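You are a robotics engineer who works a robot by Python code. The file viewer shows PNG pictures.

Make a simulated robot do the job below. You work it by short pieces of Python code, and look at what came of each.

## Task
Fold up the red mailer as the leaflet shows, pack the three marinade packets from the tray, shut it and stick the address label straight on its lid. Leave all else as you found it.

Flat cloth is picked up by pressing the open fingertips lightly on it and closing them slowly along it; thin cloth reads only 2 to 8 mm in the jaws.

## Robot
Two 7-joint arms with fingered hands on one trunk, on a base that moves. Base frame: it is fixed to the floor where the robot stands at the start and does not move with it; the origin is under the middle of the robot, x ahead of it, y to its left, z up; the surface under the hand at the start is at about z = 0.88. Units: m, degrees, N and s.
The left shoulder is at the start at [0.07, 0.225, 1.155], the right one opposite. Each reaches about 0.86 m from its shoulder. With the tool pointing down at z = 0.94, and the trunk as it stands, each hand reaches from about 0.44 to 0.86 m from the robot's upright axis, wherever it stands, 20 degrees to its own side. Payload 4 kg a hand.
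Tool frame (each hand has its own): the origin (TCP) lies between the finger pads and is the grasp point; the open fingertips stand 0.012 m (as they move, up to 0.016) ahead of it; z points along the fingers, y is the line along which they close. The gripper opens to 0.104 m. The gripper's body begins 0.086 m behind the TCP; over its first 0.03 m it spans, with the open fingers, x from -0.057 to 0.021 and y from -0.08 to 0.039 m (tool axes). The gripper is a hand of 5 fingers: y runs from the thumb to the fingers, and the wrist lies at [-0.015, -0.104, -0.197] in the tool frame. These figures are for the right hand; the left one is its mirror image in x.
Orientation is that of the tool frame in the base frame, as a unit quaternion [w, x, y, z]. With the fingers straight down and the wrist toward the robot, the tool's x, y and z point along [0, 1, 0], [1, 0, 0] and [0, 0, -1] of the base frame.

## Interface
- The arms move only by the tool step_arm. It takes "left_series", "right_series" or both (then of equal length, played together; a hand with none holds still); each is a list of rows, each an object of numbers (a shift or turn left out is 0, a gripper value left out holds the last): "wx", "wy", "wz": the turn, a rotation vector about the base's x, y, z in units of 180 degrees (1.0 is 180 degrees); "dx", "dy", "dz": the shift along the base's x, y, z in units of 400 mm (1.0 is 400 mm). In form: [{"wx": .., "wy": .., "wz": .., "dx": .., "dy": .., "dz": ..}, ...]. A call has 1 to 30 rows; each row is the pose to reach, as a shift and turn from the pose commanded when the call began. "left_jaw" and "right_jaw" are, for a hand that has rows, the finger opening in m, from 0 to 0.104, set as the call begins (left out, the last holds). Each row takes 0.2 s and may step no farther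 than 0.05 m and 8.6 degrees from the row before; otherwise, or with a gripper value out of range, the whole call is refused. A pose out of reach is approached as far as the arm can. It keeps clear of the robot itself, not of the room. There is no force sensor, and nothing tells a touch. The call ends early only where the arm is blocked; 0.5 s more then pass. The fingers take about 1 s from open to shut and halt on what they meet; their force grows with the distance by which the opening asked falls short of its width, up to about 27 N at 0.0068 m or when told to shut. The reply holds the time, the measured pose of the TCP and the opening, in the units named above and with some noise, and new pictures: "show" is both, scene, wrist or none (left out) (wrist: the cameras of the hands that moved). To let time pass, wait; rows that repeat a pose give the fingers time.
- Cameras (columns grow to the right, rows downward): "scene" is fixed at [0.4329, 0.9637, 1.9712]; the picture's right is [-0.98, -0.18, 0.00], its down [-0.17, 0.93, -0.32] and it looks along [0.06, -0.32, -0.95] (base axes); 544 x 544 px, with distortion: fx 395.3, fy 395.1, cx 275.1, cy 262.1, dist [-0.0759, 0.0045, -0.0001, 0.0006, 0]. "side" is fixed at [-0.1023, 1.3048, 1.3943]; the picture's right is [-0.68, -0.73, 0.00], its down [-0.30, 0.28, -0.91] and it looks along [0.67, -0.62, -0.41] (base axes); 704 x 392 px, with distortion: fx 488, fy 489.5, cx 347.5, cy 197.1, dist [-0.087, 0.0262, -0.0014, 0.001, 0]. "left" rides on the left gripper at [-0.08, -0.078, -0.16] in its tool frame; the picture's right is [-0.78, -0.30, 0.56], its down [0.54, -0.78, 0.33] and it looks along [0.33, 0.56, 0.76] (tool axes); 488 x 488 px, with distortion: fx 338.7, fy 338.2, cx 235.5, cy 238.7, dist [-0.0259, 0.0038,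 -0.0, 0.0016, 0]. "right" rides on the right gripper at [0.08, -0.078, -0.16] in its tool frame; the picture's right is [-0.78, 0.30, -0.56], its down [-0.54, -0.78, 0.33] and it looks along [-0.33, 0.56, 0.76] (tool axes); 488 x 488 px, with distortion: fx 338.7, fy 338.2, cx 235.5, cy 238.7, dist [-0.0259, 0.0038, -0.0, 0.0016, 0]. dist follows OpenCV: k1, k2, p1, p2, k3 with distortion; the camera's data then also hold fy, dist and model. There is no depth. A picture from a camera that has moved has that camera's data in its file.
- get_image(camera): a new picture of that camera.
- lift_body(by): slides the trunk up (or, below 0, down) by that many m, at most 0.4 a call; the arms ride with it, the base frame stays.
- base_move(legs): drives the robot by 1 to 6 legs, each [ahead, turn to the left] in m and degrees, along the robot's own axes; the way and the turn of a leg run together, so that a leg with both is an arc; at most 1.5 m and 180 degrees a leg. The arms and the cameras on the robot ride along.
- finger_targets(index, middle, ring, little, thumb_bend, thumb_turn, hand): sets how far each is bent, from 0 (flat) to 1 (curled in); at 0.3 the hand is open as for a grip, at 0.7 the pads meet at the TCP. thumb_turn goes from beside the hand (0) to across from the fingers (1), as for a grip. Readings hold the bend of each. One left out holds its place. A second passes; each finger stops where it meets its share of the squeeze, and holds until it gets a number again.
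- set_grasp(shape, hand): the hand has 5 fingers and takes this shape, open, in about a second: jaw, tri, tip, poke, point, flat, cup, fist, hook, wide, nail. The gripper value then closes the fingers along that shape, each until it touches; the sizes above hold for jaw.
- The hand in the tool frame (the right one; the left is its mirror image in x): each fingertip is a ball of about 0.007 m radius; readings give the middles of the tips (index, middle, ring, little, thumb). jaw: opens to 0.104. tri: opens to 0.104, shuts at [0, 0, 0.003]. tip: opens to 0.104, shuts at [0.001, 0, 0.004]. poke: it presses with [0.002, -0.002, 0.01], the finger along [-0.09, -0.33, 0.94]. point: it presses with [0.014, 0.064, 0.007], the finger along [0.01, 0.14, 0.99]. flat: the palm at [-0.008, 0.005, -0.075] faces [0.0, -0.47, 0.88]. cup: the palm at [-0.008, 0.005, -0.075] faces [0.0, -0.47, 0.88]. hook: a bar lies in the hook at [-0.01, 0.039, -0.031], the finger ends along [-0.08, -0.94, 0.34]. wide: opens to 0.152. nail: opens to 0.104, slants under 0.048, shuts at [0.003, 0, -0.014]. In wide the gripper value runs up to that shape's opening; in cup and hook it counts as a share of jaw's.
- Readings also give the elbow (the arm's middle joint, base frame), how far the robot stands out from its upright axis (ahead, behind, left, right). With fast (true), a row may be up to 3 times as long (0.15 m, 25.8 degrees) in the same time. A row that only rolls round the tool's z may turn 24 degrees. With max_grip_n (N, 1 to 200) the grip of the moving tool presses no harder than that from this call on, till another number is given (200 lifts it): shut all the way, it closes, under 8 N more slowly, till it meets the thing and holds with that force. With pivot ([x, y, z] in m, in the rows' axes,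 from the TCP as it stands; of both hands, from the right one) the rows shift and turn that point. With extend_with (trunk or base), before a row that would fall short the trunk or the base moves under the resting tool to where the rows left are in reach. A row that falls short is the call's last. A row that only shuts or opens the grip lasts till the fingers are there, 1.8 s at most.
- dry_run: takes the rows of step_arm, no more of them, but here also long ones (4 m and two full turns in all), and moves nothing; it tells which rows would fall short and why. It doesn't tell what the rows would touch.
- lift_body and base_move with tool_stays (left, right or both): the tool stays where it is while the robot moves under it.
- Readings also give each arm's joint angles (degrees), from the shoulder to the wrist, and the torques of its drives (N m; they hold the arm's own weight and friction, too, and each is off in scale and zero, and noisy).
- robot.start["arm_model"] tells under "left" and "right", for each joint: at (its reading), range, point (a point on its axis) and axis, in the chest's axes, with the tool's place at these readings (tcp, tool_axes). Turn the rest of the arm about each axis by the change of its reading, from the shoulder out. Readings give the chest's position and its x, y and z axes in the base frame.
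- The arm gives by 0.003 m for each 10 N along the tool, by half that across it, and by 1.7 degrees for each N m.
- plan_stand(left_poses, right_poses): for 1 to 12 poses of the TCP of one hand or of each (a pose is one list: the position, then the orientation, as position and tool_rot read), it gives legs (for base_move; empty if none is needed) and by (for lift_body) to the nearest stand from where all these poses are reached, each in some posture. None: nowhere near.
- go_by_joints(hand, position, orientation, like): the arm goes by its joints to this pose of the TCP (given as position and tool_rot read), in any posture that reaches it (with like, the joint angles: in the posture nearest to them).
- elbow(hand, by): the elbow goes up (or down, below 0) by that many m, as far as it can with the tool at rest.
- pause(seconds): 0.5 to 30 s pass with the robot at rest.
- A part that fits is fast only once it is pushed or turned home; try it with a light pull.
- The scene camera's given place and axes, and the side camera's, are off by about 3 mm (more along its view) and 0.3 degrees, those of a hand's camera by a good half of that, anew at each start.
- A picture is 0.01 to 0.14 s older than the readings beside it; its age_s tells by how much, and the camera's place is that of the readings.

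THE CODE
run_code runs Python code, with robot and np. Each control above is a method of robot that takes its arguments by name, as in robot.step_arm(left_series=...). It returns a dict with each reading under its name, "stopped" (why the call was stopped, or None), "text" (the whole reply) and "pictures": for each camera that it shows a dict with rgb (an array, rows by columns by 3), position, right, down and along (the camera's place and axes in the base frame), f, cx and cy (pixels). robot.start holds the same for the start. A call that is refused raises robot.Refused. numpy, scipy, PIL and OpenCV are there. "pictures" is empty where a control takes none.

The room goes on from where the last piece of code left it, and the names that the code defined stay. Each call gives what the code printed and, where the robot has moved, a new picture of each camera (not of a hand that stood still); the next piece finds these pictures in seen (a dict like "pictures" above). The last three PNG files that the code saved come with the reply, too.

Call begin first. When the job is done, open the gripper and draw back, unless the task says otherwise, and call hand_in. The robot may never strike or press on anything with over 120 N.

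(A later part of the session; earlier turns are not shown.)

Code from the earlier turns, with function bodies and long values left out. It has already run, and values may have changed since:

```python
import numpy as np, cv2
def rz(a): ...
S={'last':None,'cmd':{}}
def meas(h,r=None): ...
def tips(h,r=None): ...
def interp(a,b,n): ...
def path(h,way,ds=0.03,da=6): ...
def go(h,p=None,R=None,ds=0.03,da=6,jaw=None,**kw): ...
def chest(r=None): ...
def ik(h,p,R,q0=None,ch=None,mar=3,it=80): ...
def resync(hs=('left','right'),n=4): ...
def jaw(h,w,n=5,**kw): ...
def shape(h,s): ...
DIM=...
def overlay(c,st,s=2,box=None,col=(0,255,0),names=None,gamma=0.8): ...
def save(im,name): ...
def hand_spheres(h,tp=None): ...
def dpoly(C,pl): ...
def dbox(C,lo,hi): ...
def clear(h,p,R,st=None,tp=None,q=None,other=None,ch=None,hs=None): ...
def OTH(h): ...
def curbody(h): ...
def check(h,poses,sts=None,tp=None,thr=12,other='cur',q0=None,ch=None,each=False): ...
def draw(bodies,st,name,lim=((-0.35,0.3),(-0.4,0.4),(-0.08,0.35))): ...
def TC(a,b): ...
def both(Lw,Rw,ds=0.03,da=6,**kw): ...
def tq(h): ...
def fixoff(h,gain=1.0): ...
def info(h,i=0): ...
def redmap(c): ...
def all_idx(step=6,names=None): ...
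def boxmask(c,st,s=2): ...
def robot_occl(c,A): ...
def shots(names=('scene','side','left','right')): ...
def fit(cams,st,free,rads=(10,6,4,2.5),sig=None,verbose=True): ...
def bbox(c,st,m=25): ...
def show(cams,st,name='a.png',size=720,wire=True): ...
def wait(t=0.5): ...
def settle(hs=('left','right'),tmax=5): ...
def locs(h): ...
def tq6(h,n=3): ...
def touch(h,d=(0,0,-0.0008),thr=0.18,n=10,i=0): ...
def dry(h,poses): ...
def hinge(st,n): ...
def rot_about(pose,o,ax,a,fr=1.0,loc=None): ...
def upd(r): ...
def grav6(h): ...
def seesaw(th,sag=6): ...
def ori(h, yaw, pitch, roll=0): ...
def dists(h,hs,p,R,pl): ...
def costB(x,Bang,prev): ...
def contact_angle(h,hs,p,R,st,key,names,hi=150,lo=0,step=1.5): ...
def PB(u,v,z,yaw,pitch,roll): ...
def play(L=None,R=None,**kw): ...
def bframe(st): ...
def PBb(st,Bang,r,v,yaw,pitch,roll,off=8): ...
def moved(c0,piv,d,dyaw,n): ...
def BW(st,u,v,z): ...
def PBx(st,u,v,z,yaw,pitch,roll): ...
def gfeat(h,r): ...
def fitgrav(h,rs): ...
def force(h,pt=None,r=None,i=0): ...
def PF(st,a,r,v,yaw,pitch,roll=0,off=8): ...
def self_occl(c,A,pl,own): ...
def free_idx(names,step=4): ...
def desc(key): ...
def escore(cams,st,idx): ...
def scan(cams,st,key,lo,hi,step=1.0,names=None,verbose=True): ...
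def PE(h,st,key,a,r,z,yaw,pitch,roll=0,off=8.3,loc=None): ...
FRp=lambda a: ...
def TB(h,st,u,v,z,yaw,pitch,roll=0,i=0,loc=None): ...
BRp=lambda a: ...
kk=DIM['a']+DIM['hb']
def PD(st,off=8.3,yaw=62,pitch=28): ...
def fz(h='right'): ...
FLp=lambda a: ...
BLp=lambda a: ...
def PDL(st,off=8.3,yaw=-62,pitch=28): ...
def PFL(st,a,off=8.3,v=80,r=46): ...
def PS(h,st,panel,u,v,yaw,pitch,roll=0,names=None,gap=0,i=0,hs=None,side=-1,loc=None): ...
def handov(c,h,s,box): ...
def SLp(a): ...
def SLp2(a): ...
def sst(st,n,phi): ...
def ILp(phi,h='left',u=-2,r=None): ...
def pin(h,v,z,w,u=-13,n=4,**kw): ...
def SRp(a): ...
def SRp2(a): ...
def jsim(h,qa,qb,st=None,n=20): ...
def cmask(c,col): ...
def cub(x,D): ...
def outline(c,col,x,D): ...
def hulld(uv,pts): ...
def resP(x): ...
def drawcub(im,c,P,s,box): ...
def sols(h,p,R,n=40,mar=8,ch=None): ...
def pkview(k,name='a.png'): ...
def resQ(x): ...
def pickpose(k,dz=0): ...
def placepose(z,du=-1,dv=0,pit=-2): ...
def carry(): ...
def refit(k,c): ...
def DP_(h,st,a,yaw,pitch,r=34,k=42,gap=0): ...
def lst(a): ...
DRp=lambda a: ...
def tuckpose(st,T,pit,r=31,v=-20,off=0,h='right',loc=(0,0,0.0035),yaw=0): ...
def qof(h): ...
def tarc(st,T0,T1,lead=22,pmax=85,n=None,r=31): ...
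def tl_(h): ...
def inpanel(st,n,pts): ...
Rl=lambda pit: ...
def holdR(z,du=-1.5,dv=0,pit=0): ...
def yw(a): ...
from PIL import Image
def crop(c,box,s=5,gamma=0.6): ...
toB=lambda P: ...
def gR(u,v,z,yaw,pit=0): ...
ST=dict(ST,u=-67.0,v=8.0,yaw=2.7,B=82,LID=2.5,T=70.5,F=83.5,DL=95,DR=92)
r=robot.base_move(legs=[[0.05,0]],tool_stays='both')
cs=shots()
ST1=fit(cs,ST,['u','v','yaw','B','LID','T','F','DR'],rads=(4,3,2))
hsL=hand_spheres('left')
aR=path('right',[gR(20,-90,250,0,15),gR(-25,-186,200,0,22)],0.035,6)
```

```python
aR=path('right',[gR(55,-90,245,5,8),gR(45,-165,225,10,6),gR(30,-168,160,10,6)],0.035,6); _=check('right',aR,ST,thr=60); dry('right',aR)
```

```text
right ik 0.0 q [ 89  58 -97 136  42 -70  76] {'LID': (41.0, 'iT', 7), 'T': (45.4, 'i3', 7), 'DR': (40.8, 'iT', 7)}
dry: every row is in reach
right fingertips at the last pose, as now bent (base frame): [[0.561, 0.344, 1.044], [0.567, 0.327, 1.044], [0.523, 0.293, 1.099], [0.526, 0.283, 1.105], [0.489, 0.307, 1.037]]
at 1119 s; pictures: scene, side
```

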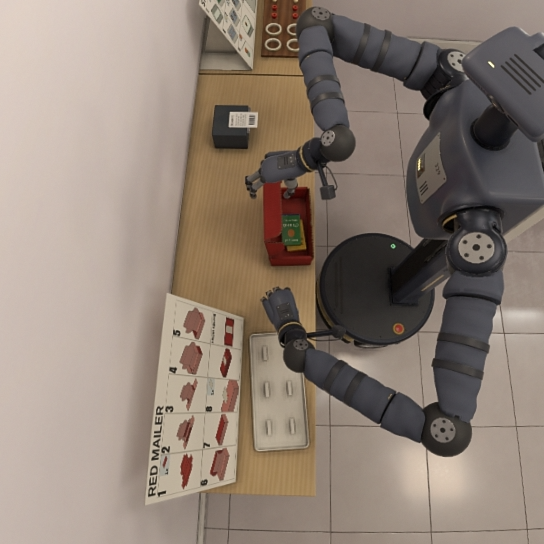

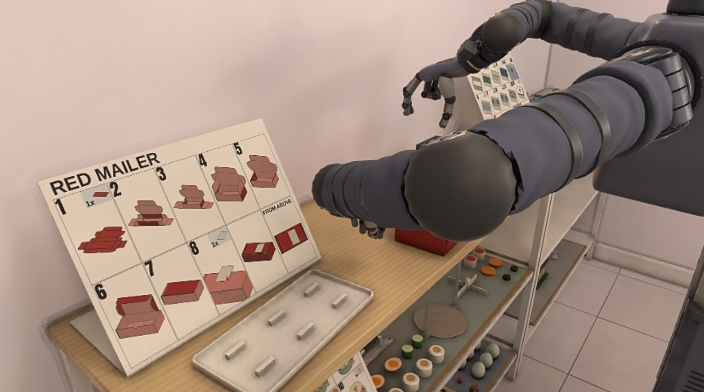

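```python
play(R=aR); wait(0.5)
cs=shots(); cR=cs['right']; Rb,tb=bframe(ST); print(toB(cR['position']) if False else np.round(cR['position'],3))
A=crop(cR,(20,150,260,450),4,0.6); B_=overlay(cR,dict(ST,DR=90),4,box=(20,150,260,450),gamma=0.6)
B_=B_ if isinstance(B_,Image.Image) else Image.fromarray(B_)
im=Image.new('RGB',(A.width+B_.width,A.height)); im.paste(A,(0,0)); im.paste(B_,(A.width,0)); im.save('a.png')
```

```text
right p [ -27.1 -161.4  165.5] err [ 2.4 -2.9  1.9] ang [-0.   0.1 -0.1] w 0.0656 q [ 88  58 -97 136  43 -70  75]
[-0.14  -0.103  0.318]
at 1122 s; pictures: scene, right, side, a.png
```

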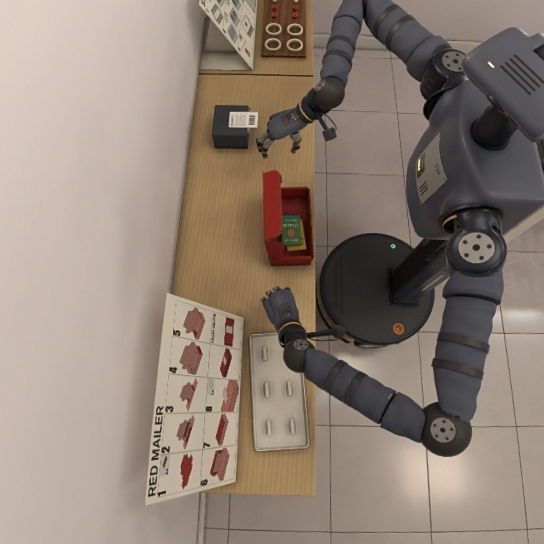

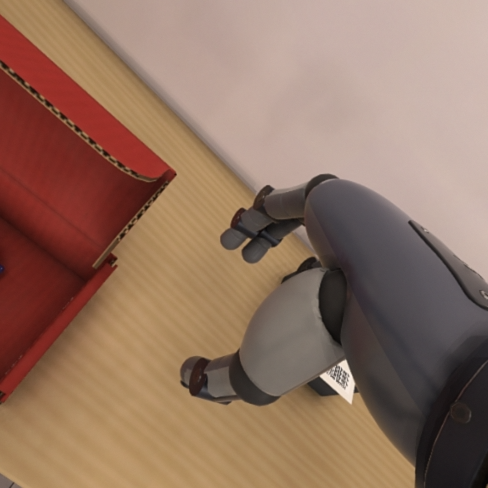

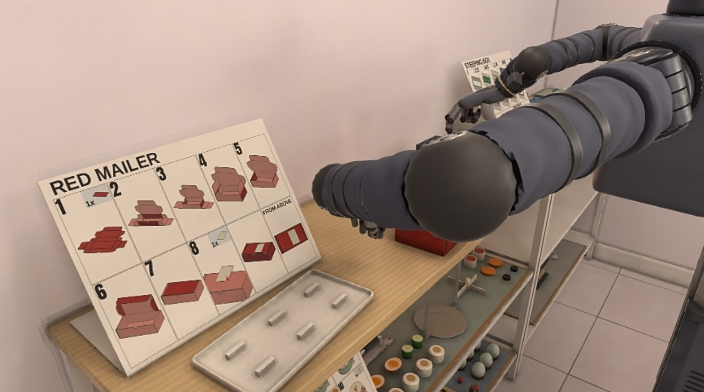

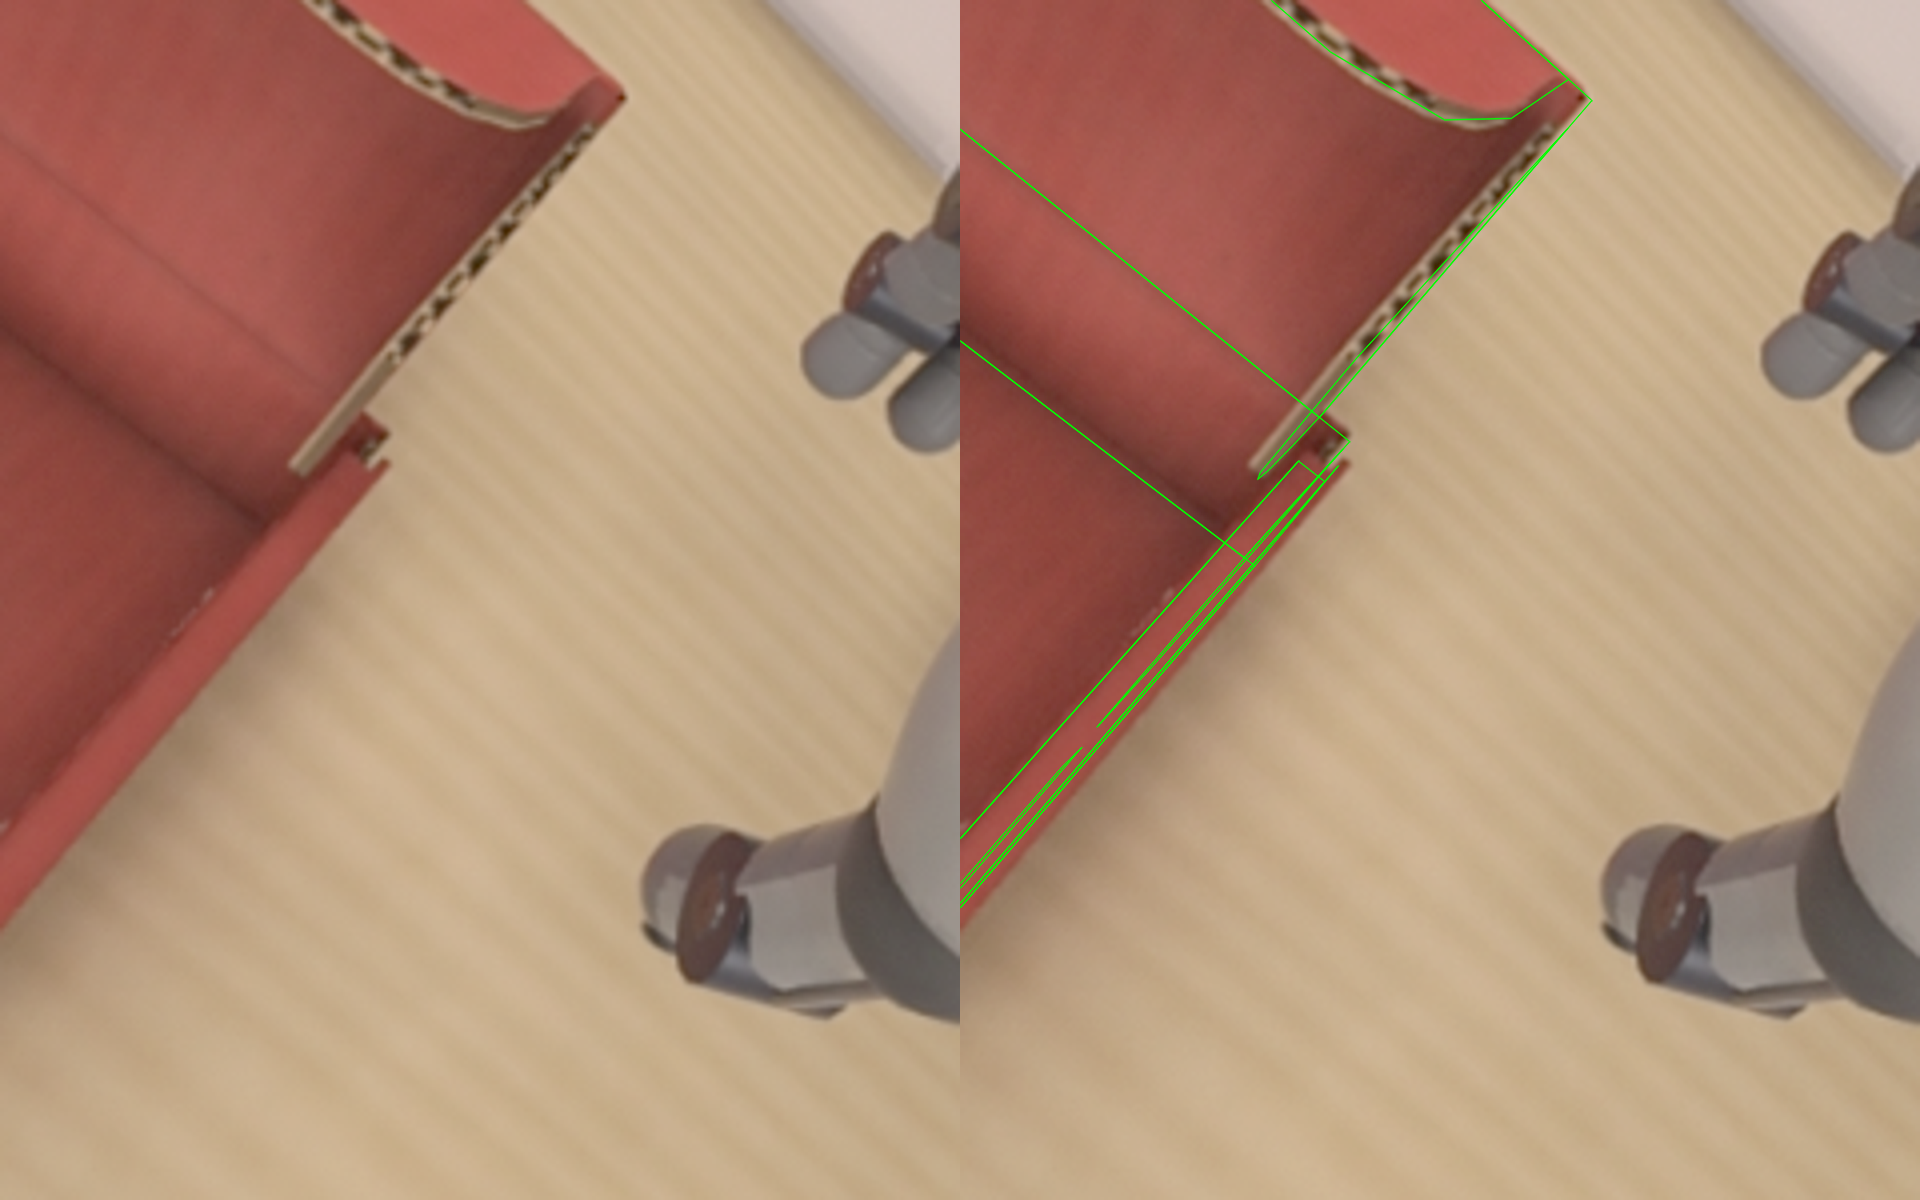

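```python
ST1=fit(cs,dict(ST,DR=90.5),['u','v','yaw','B','LID','T','F'],rads=(4,3,2))
ST=dict(ST,DR=90.5,u=-66.3,v=8.4,yaw=3.0,B=82.3,LID=2.8,T=70,F=83.3)
stop=PS('left',ST,'B',DIM['a']+23,16,-90,20,19,names=['B','LID'],hs=hsL)
Rb,tb=bframe(ST); eu=Rb[:,0]; ev=Rb[:,1]; ez=np.array([0,0,1.])
Rmid=rz(ST['yaw'])@ori('left',-85,18,8)
wayL=[(stop[0]+0.0*eu+0.165*ev+0.035*ez,Rmid),(stop[0]+0.022*eu+0.125*ev+0.025*ez,rz(ST['yaw'])@ori('left',-90,20,12)),(stop[0]+0.018*eu+0.06*ev+0.01*ez,stop[1]),(stop[0]+0.012*eu,stop[1])]
aL=path('left',wayL,0.025,5); _=check('left',aL,ST,thr=60); dry('left',aL)
```

```text
fit [(226, 1.09), (22, 2.26), (178, 0.5), (78, 1.04)] u=-63.8(0.6) v=7.0(0.4) yaw=3.6(0.2) B=82.3(0.8) LID=4.1(1.1) T=70.1(5.4) F=82.7(0.8)
left ik 0.0 q [ 67  33 -93  72 142 -52 -70] {'table': (9.8, 'rT', 10), 'leaf': (23.8, 'wr', 7), 'base': (23.5, 'iT', 10), 'B': (11.6, 'iT', 10), 'LID': (15.0, 't1', 10), 'T': (39.3, 'cam', 10), 'BL': (19.0, 'iT', 5), 'SL': (22.1, 'iT', 5), 'PL': (29.2, 'i3', 5), 'IL': (26.6, 'iT', 6), 'DL': (18.5, 't1', 8)}
dry: every row is in reach
left fingertips at the last pose, as now bent (base frame): [[0.54, 0.513, 0.905], [0.556, 0.516, 0.9], [0.573, 0.52, 0.897], [0.591, 0.525, 0.904], [0.547, 0.518, 0.905]]
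at 1122 s; pictures: scene, side
```

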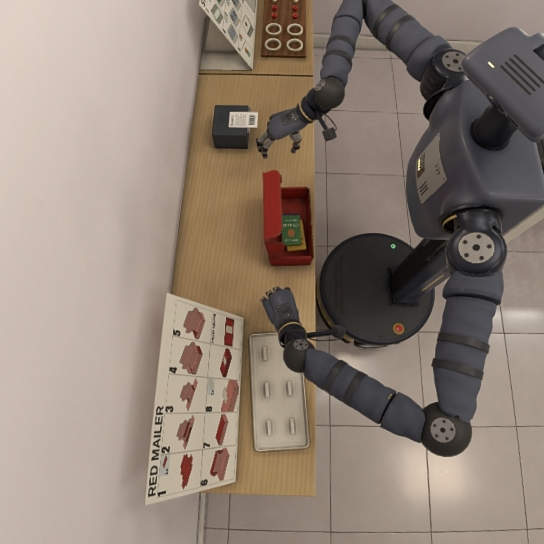

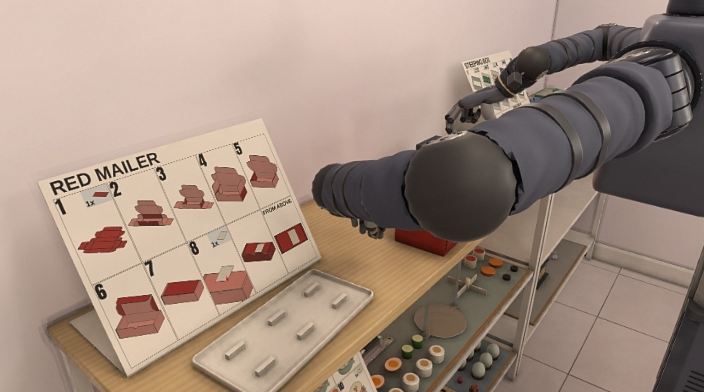

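```python
RLs=lambda yaw,pit,roll: rz(ST['yaw'])@ori('left',yaw,pit,roll)
wayL=[(stop[0]+0.0*eu+0.16*ev+0.04*ez,RLs(-85,14,4)),(stop[0]+0.024*eu+0.12*ev+0.035*ez,RLs(-88,12,6)),(stop[0]+0.024*eu+0.06*ev+0.025*ez,RLs(-90,14,9)),(stop[0]+0.016*eu+0.015*ev+0.008*ez,RLs(-90,18,15)),(stop[0]+0.010*eu,stop[1])]
aL=path('left',wayL,0.025,5); r_=check('left',aL,ST,thr=60); dry('left',aL)
```

```text
left ik 0.0 q [ 66  33 -90  72 139 -52 -68] {'table': (9.8, 'rT', 10), 'leaf': (58.1, 'wr', 8), 'base': (22.1, 'iT', 10), 'B': (9.6, 'iT', 10), 'LID': (13.0, 't1', 10), 'T': (25.4, 'palm', 6), 'BL': (20.3, 'iT', 5), 'SL': (25.1, 'iT', 5), 'PL': (29.9, 'i3', 5), 'IL': (31.0, 'i3', 5), 'DL': (16.3, 't1', 8)}
dry: every row is in reach
left fingertips at the last pose, as now bent (base frame): [[0.538, 0.512, 0.905], [0.554, 0.516, 0.9], [0.571, 0.519, 0.897], [0.589, 0.525, 0.904], [0.545, 0.518, 0.905]]
at 1122 s; pictures: scene, side
```

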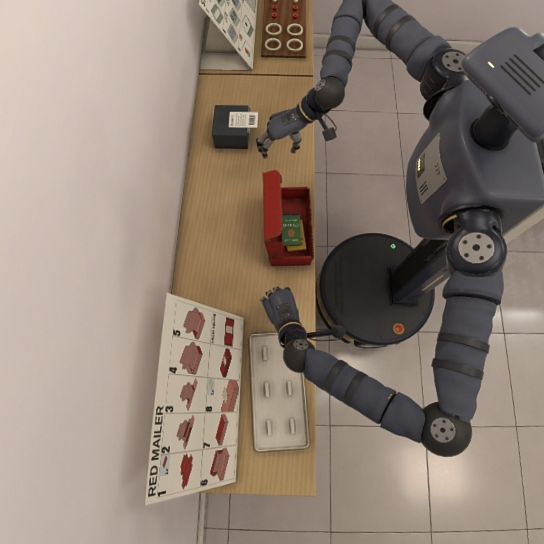

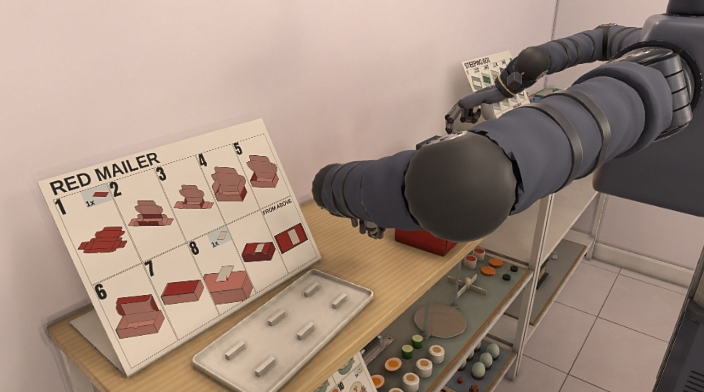

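```python
play(L=aL); print(fixoff('left')*1000); info('left')
cs=shots(); ST1=fit(cs,ST,['u','v','yaw','B','LID','T','F'],rads=(4,3,2)); show(cs,ST)
```

```text
left p [14.3 33.  26.4] err [-1.9  0.3  2. ] ang [-0.2 -0.2  0.3] w 0.0 q [ 66  33 -90  73 139 -52 -68]
[-1.9193  0.2643  1.9812]
left tip [ 7.8 28.6 26.1] loc [-6.2  2.9  3.7] err [0. 0. 0.] tq [20.3   2.84  3.96  1.85  1.18  0.08 -0.13]
fit [(137, 0.73), (147, 0.39), (29, 1.59), (74, 0.51)] u=-67.4(0.3) v=6.6(0.4) yaw=2.8(0.2) B=74.7(0.6) LID=12.8(0.9) T=63.2(2.0) F=87.8(1.3)
at 1125 s; pictures: scene, left, side, a.png
```

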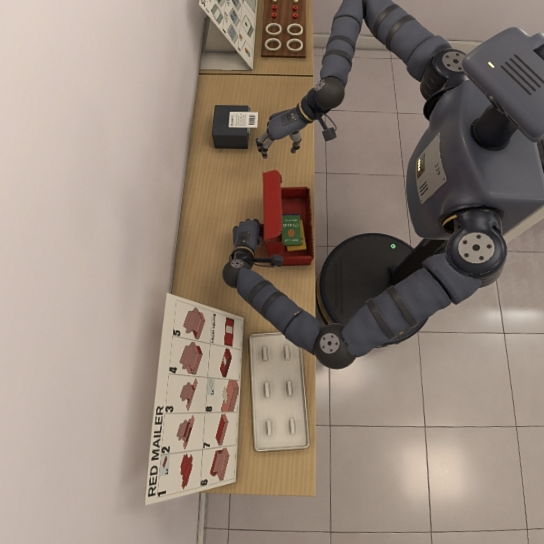

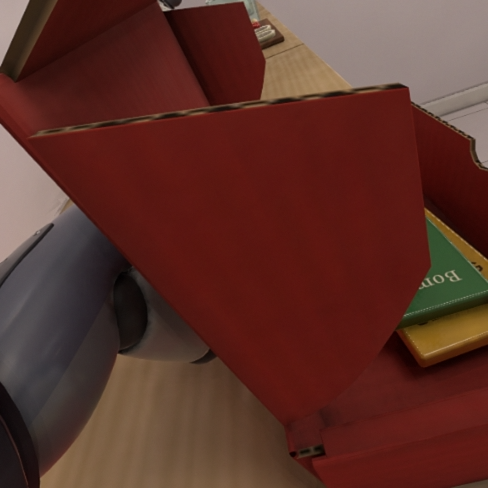

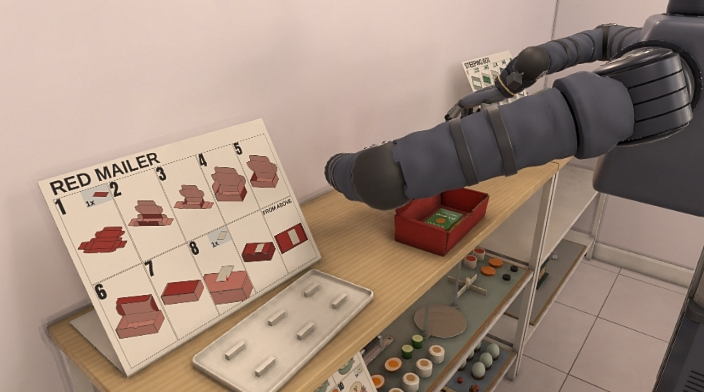

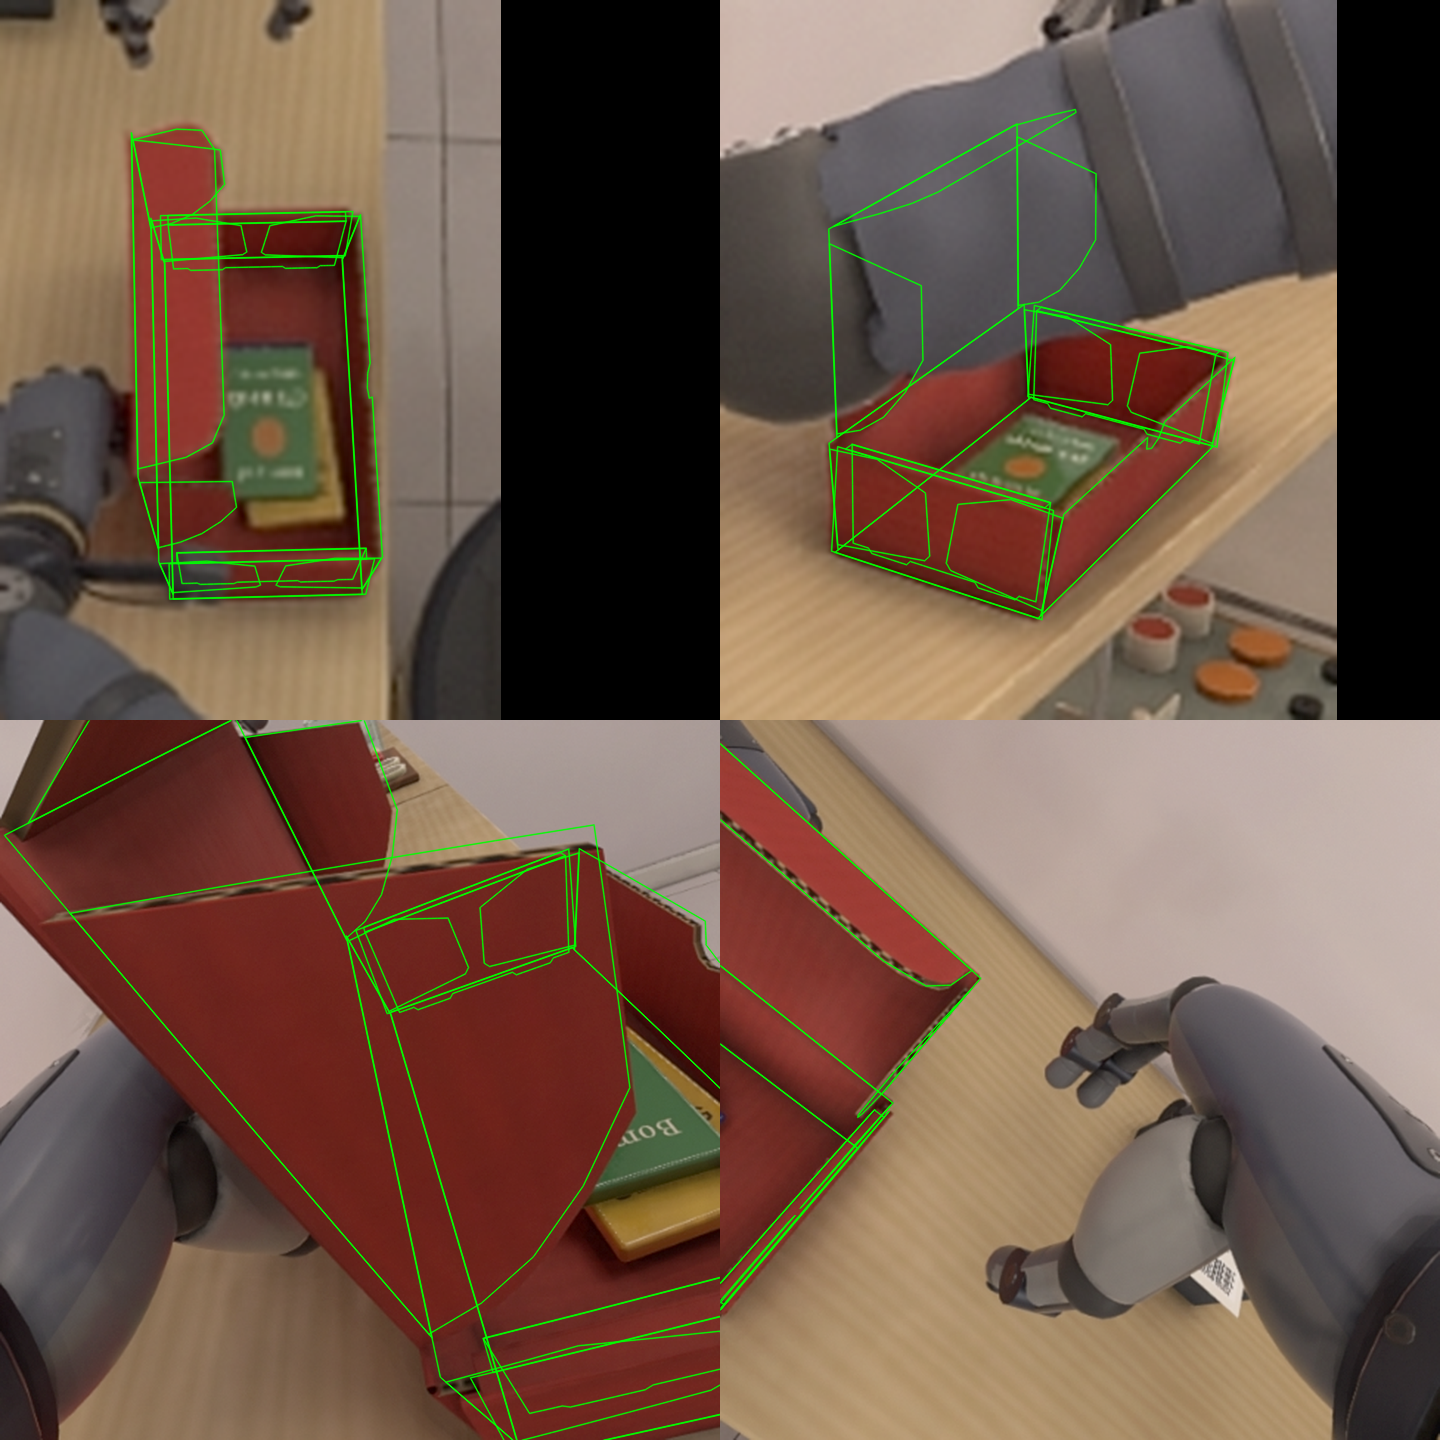

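```python
go('left',stop[0]+0.0015*eu,stop[1],ds=0.004,quiet=True); print(fixoff('left')*1000); info('left')
jaw('right',0.05,n=4,max_grip_n=200); hsR=hand_spheres('right'); print(tl_('right'))
def stc(th,T,B=None,st=None):
    st=st or ST; B=st['B'] if B is None else B
    return dict(st,B=B,LID=180-B-th,T=T)
def pitc(th): return float(np.interp(th,[15,18,35,60,95],[27,25,10,8,8]))
def rroll(th,T,r0=38): return r0-7*np.radians((95-th)+(T-70)-(pitc(th)-8))
def cpose(th,T,B=None,st=None,r=None,v=3,gap=0,pit=None):
    s=stc(th,T,B,st); r=rroll(th,T) if r is None else r
    return PS('right',s,'T',kk+DIM['lid']+r,v,0,pitc(th) if pit is None else pit,names=['T'],gap=gap,i=4,hs=hsR)
seq=[(95,70,82.3),(94,76,82.5),(92,82,83),(88,87,84),(82,89,85),(76,90,85),(70,90,85),(64,91,85),(58,92,85),(52,93,85),(46,94,85),(40,95,85),(35,96,85),(30,98,85),(26,98,85),(22,98,85),(18,97,85)]
P_=[cpose(*s) for s in seq]
for s,p in zip(seq,P_):
    c=clear('right',p[0],p[1],stc(*s),other=curbody('left'),hs=hsR)
    print(s,round(rroll(s[0],s[1])),np.round(p[0]*1000),{k:v for k,v in c.items() if v[0]<25 or k=='other'})
```

```text
[ 1.6746 -0.3031 -1.1188]
left tip [ 2.9 27.6 23. ] loc [-6.2  2.9  3.7] err [0. 0. 0.] tq [20.04  2.88  3.79  1.78  1.14  0.07 -0.08]
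[[8.2, 31.4, 4.1], [-8.8, 31.9, 3.2], [0.1, -32.7, 3.4]]
(95, 70, 82.3) 38 [  8.  15. 200.] {'T': (-0.3, 'tT'), 'other': (70.9, 'iT/palm')}
(94, 76, 82.5) 37 [  4.  15. 196.] {'T': (-0.3, 'tT'), 'other': (66.7, 'iT/palm')}
(92, 82, 83) 36 [ -2.  15. 192.] {'T': (-0.3, 'tT'), 'other': (62.2, 'iT/palm')}
(88, 87, 84) 35 [-11.  14. 186.] {'T': (-0.3, 'tT'), 'other': (57.9, 'iT/palm')}
(82, 89, 85) 34 [-23.  14. 180.] {'LID': (23.2, 'iT'), 'T': (-0.3, 'tT'), 'other': (55.5, 'iT/palm')}
(76, 90, 85) 33 [-34.  13. 174.] {'LID': (22.6, 'iT'), 'T': (-0.3, 'tT'), 'other': (54.2, 'iT/palm')}
(70, 90, 85) 33 [-44.  12. 167.] {'LID': (22.3, 'iT'), 'T': (-0.3, 'tT'), 'other': (54.1, 'iT/palm')}
(64, 91, 85) 32 [-53.  12. 159.] {'LID': (21.2, 'iT'), 'T': (-0.3, 'tT'), 'other': (54.3, 'iT/palm')}
(58, 92, 85) 31 [-61.  12. 151.] {'LID': (19.5, 'iT'), 'T': (-0.3, 'tT'), 'other': (55.3, 'iT/palm')}
(52, 93, 85) 30 [-68.  11. 141.] {'LID': (17.4, 'iT'), 'T': (-0.3, 'tT'), 'other': (57.1, 'iT/palm')}
(46, 94, 85) 29 [-74.  11. 131.] {'LID': (14.7, 'iT'), 'T': (-0.3, 'tT'), 'other': (59.4, 'iT/palm')}
(40, 95, 85) 28 [-79.  11. 121.] {'LID': (11.6, 'iT'), 'T': (-0.3, 'tT'), 'other': (62.1, 'iT/palm')}
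(35, 96, 85) 28 [-83.  10. 112.] {'LID': (8.7, 'iT'), 'T': (-0.3, 'tT'), 'other': (62.8, 'm3/palm')}
(30, 98, 85) 27 [-86.  10. 104.] {'LID': (8.4, 'iT'), 'T': (-0.3, 'tT'), 'other': (65.7, 'm3/i1')}
(26, 98, 85) 27 [-89.  10.  98.] {'F': (21.0, 'tT'), 'LID': (8.0, 'iT'), 'T': (-0.3, 'tT'), 'other': (68.3, 'iT/i1')}
(22, 98, 85) 27 [-91.  10.  92.] {'F': (13.6, 'tT'), 'LID': (7.7, 'iT'), 'T': (-0.3, 'tT'), 'other': (69.6, 'iT/i1')}
(18, 97, 85) 27 [-93.  10.  86.] {'F': (7.1, 'tT'), 'LID': (7.3, 'iT'), 'T': (-0.3, 'tT'), 'other': (70.9, 'iT/i1')}
at 1127 s; pictures: scene, right, left, side
```

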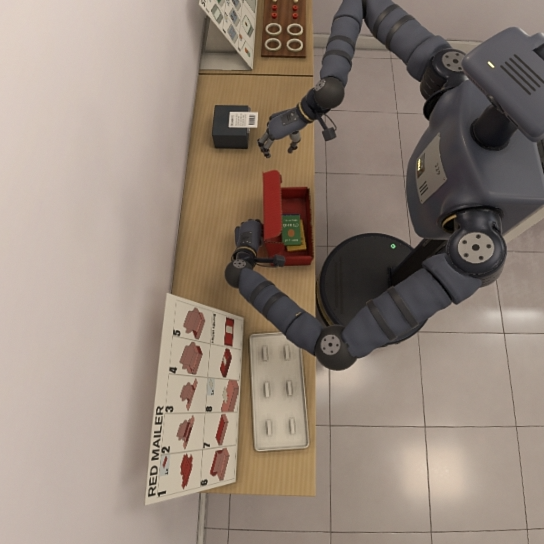

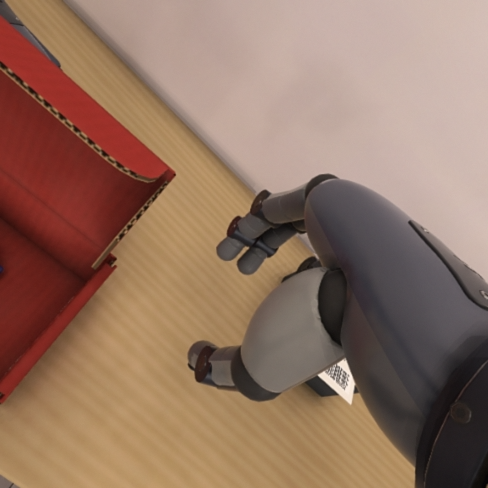

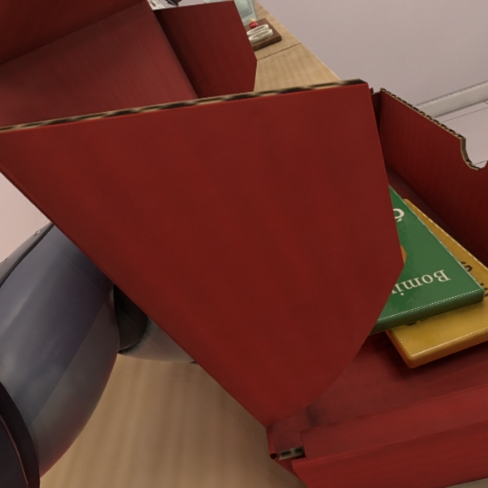

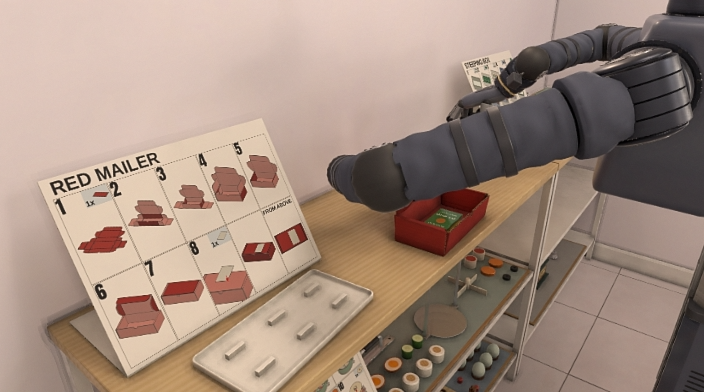

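```python
pre=(P_[0][0]+0.012*ez,P_[0][1])
aR=path('right',[gR(45,-165,230,10,6),gR(65,-90,240,5,8),(P_[0][0]+0.035*ez,P_[0][1]),pre],0.035,6)
_=check('right',aR,ST,thr=30); dry('right',aR); dry('right',aR[::2]+P_)
play(R=aR); print(fixoff('right')*1000); dry('right',P_)
cs=shots(); show(cs,ST)
```

```text
right ik 0.0 q [ 95  19 -94 116  49 -90  96] {'T': (10.7, 'tT', 9)}
dry: every row is in reach
right fingertips at the last pose, as now bent (base frame): [[0.568, 0.513, 1.093], [0.572, 0.496, 1.093], [0.529, 0.471, 1.146], [0.53, 0.46, 1.153], [0.507, 0.492, 1.085]]
dry: every row is in reach
right fingertips at the last pose, as now bent (base frame): [[0.467, 0.493, 0.976], [0.471, 0.476, 0.977], [0.415, 0.449, 1.013], [0.414, 0.437, 1.019], [0.411, 0.473, 0.95]]
right p [  9.5  13.8 213.7] err [ 1.5 -1.4  1.4] ang [0.  0.  0.2] w 0.0484 q [ 95  19 -94 116  49 -90  95]
[ 1.5298 -1.4032  1.4453]
dry: every row is in reach
right fingertips at the last pose, as now bent (base frame): [[0.465, 0.494, 0.975], [0.469, 0.477, 0.975], [0.413, 0.45, 1.012], [0.412, 0.438, 1.018], [0.41, 0.475, 0.948]]
at 1130 s; pictures: scene, right, side, a.png
```

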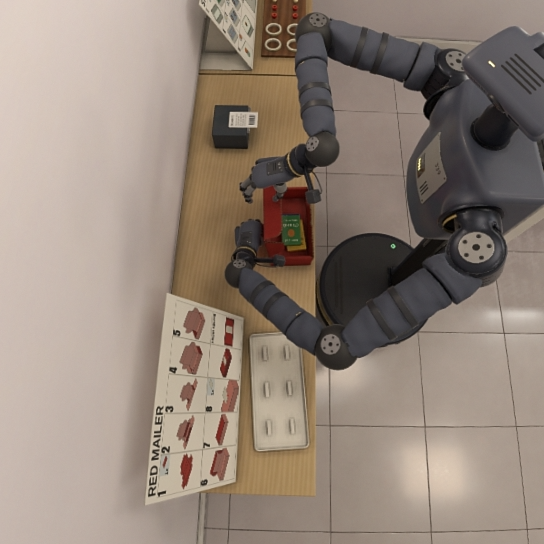

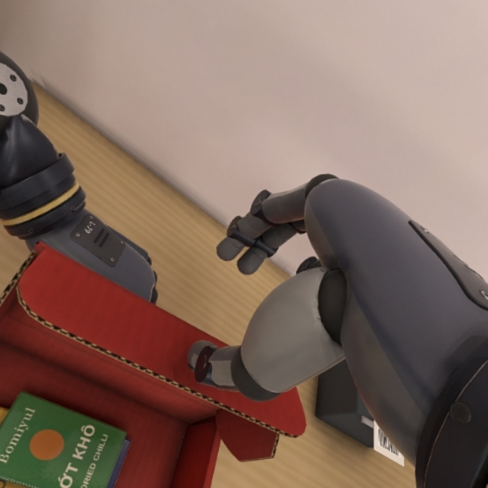

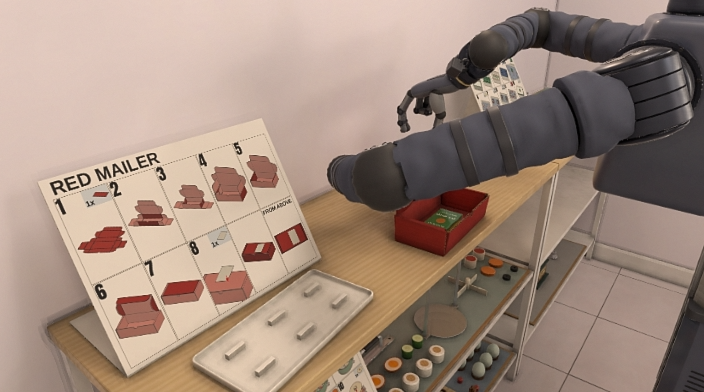

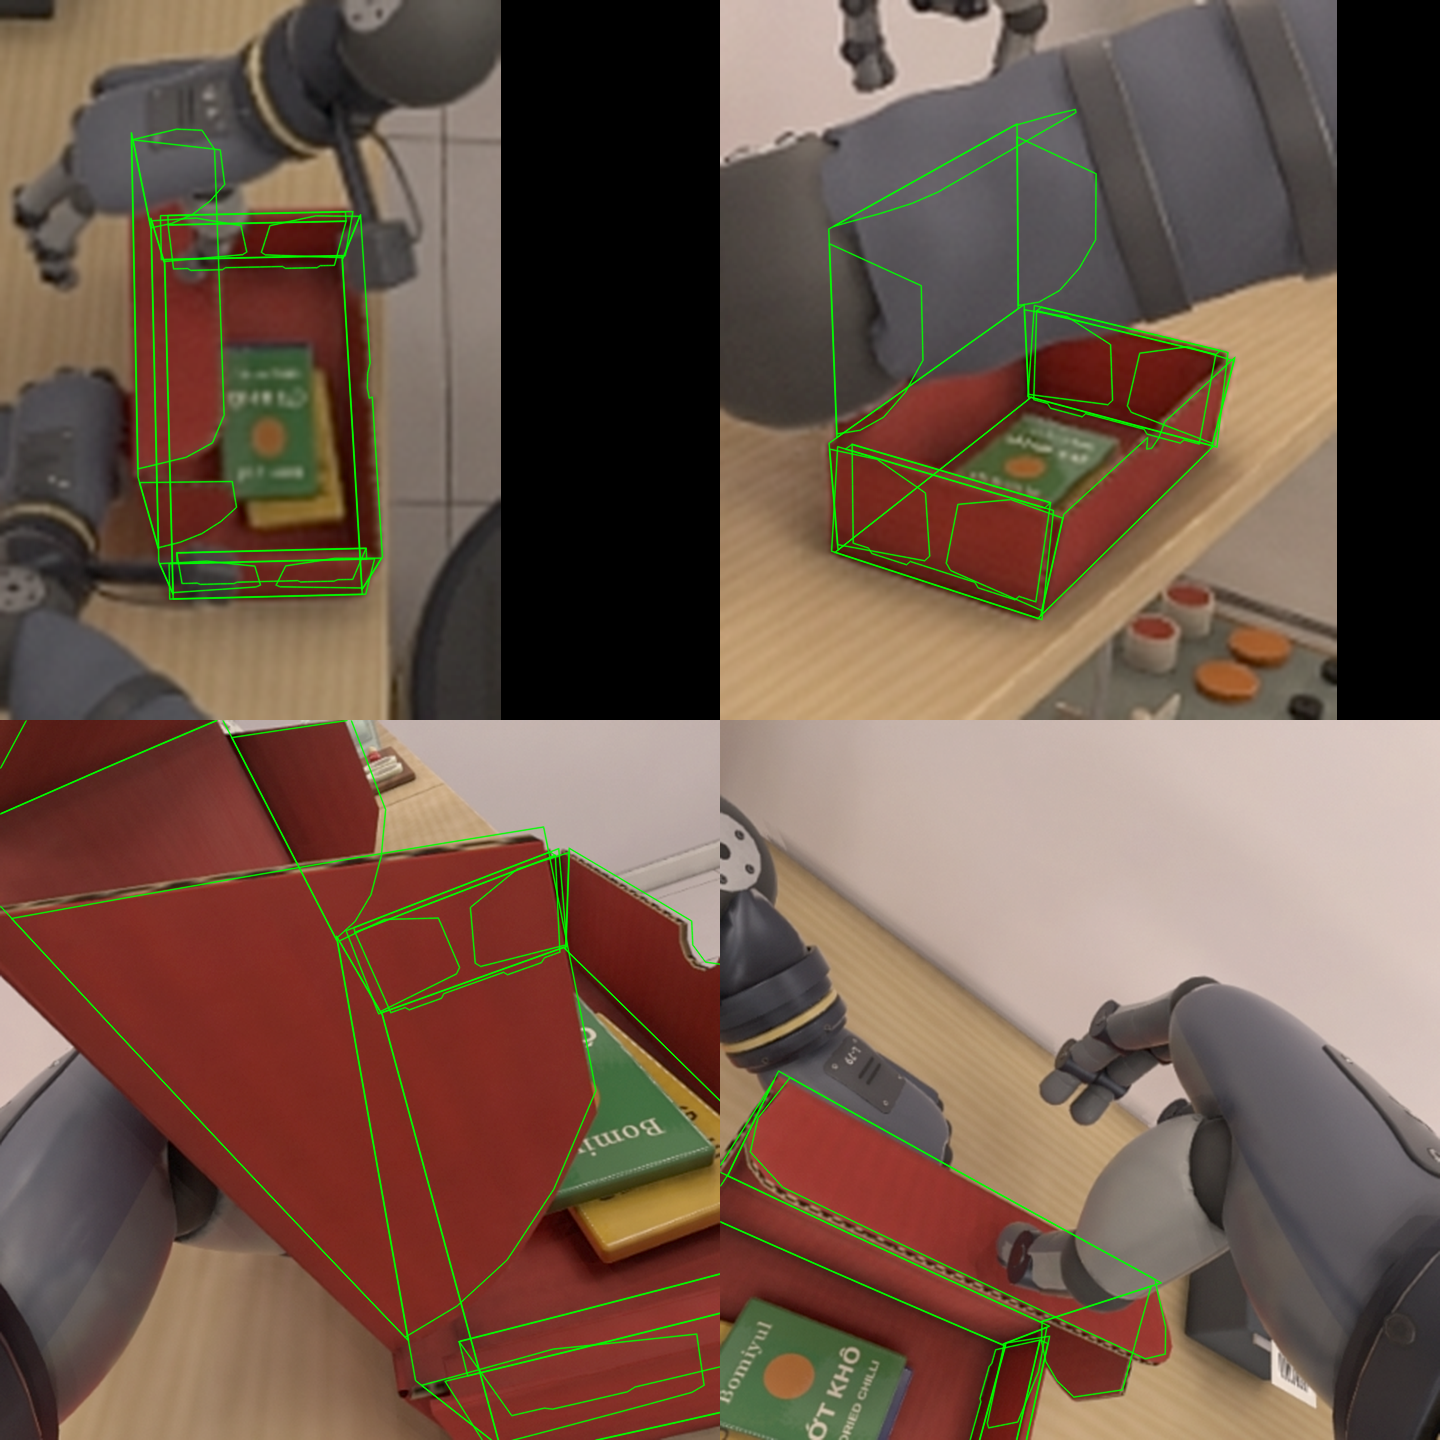

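```python
def dens(P,k=2):
    out=[]; c=S['cmd']['right']
    for p in P: out+=interp(c,p,k); c=p
    return out
play(R=dens(P_[:6],2)); info('right',4); info('left')
cs=shots(); ST1=fit(cs,stc(76,88,85),['u','v','yaw','B','LID','T'],rads=(8,5,3,2)); show(cs,ST1)
print('theta',180-ST1['B']-ST1['LID'],np.round(inpanel(ST1,'T',tips('right')[[4]])-[kk+DIM['lid'],0,0],1))
```

```text
right p [-35.6  13.6 174.9] err [-2.1  0.6  0.8] ang [0.3 0.2 0.2] w 0.0498 q [ 90  18 -98 123  42 -94 104]
right tip [-69.   11.2 167.1] loc [ -0.6 -34.2   3.2] err [-2.1  0.6  0.8] tq [14.1  -1.58  5.32  1.91 -0.87 -0.42  0.17]
left tip [ 2.8 27.4 22.6] loc [-6.2  2.9  3.7] err [-0.1 -0.3 -0.3] tq [21.13  2.95  3.67  1.95  1.17  0.   -0.05]
fit [(97, 0.93), (191, 0.65), (12, 0.95), (40, 0.16)] u=-66.7(0.3) v=10.5(0.3) yaw=2.7(0.2) B=84.9(0.7) LID=24.6(0.9) T=73.8(2.1)
theta 70.57312955876286 [[27.3  0.8 -4.7]]
at 1132 s; pictures: scene, right, side, a.png
```

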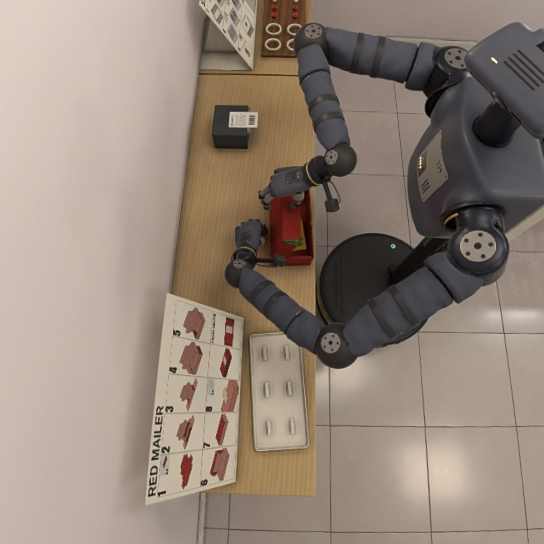

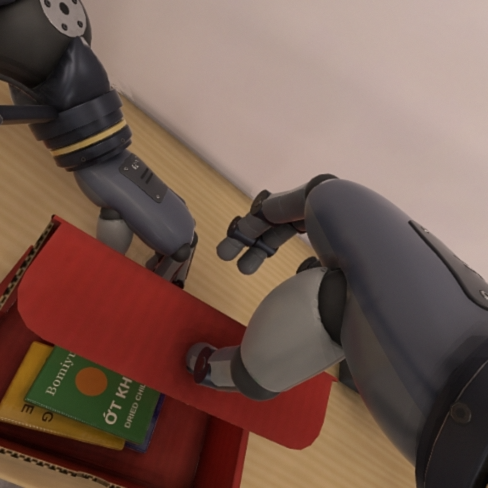

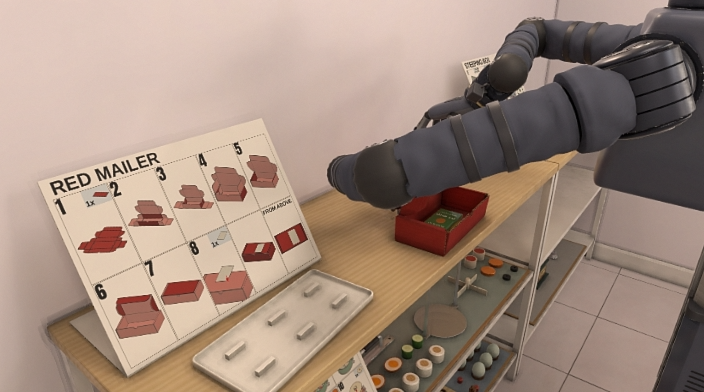

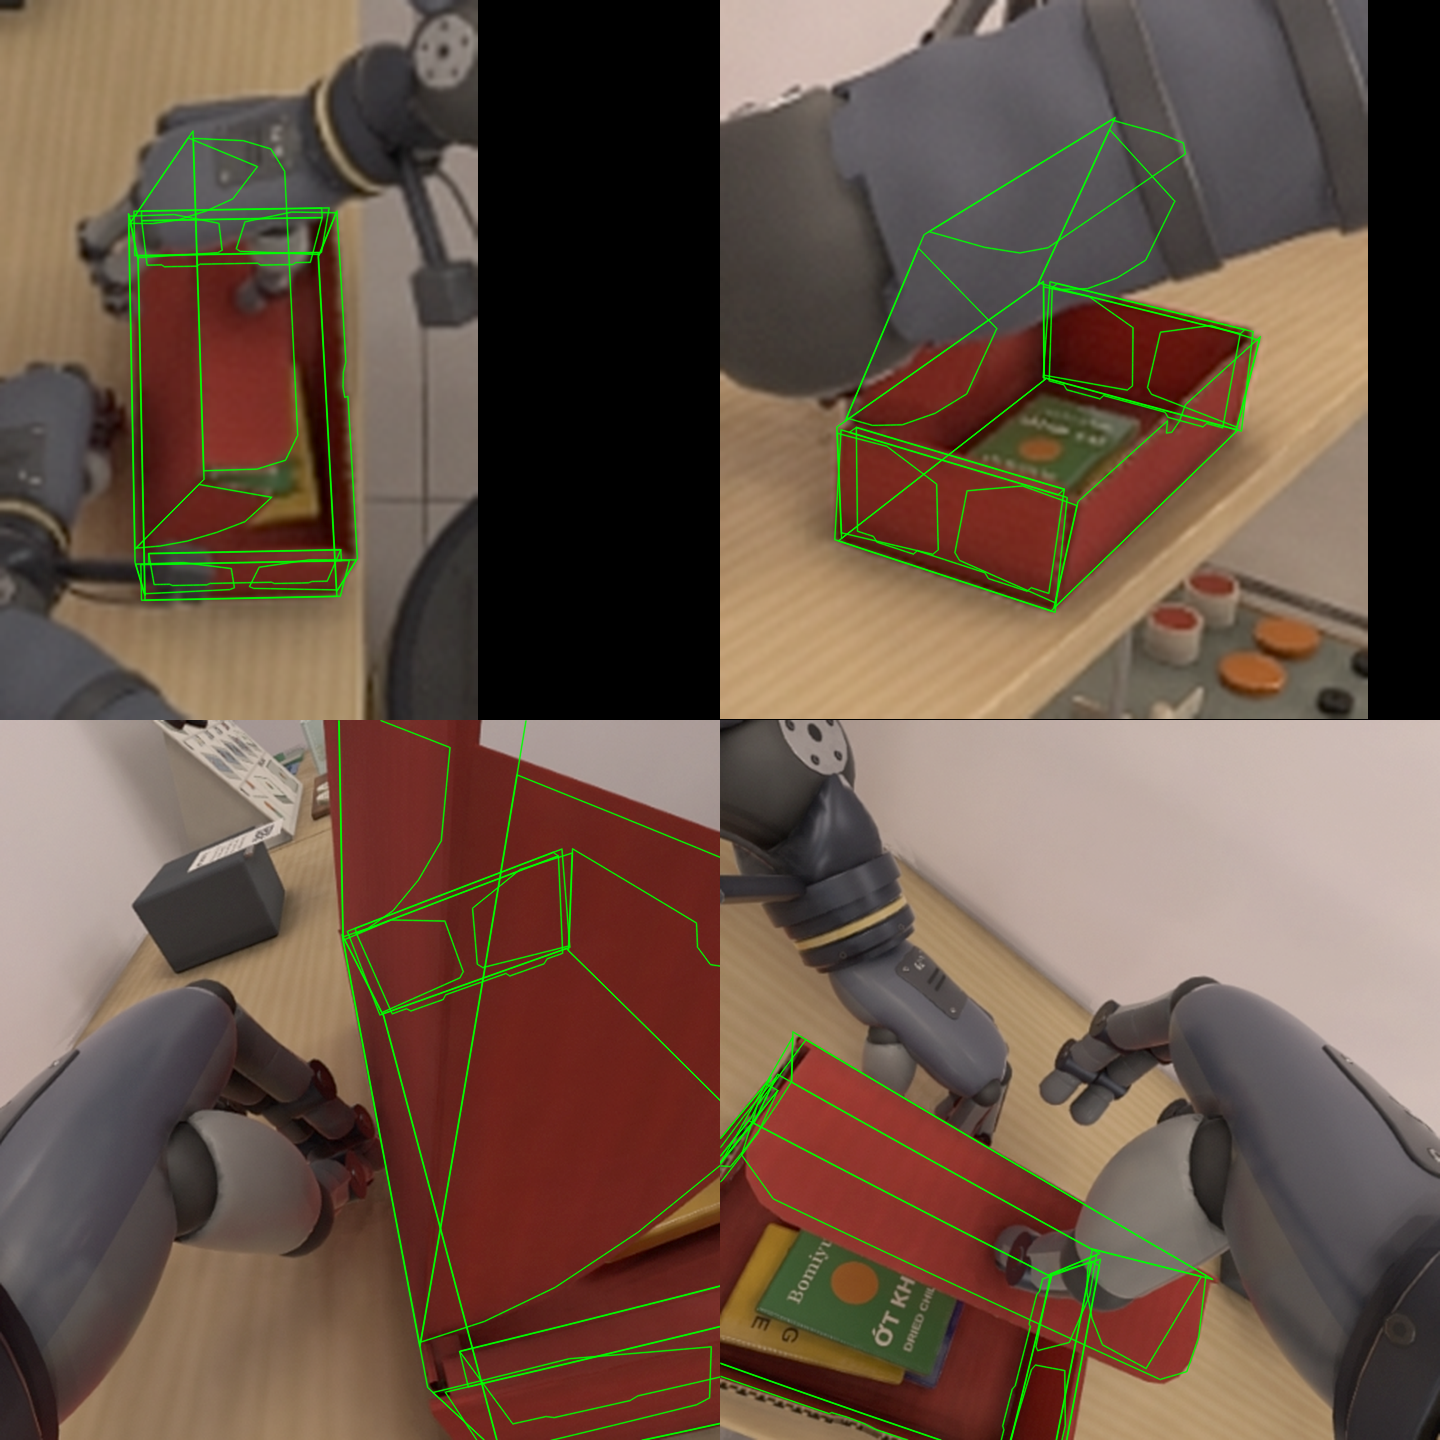

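```python
from scipy.optimize import least_squares
cR=cs['right']
A=overlay(cR,dict(ST1,T=81,LID=23.5,v=8.4),3,box=(0,190,360,470),gamma=0.7,names=['T','LID','F']); save(A,'a.png')
```

```text
at 1132 s; pictures: a.png
```

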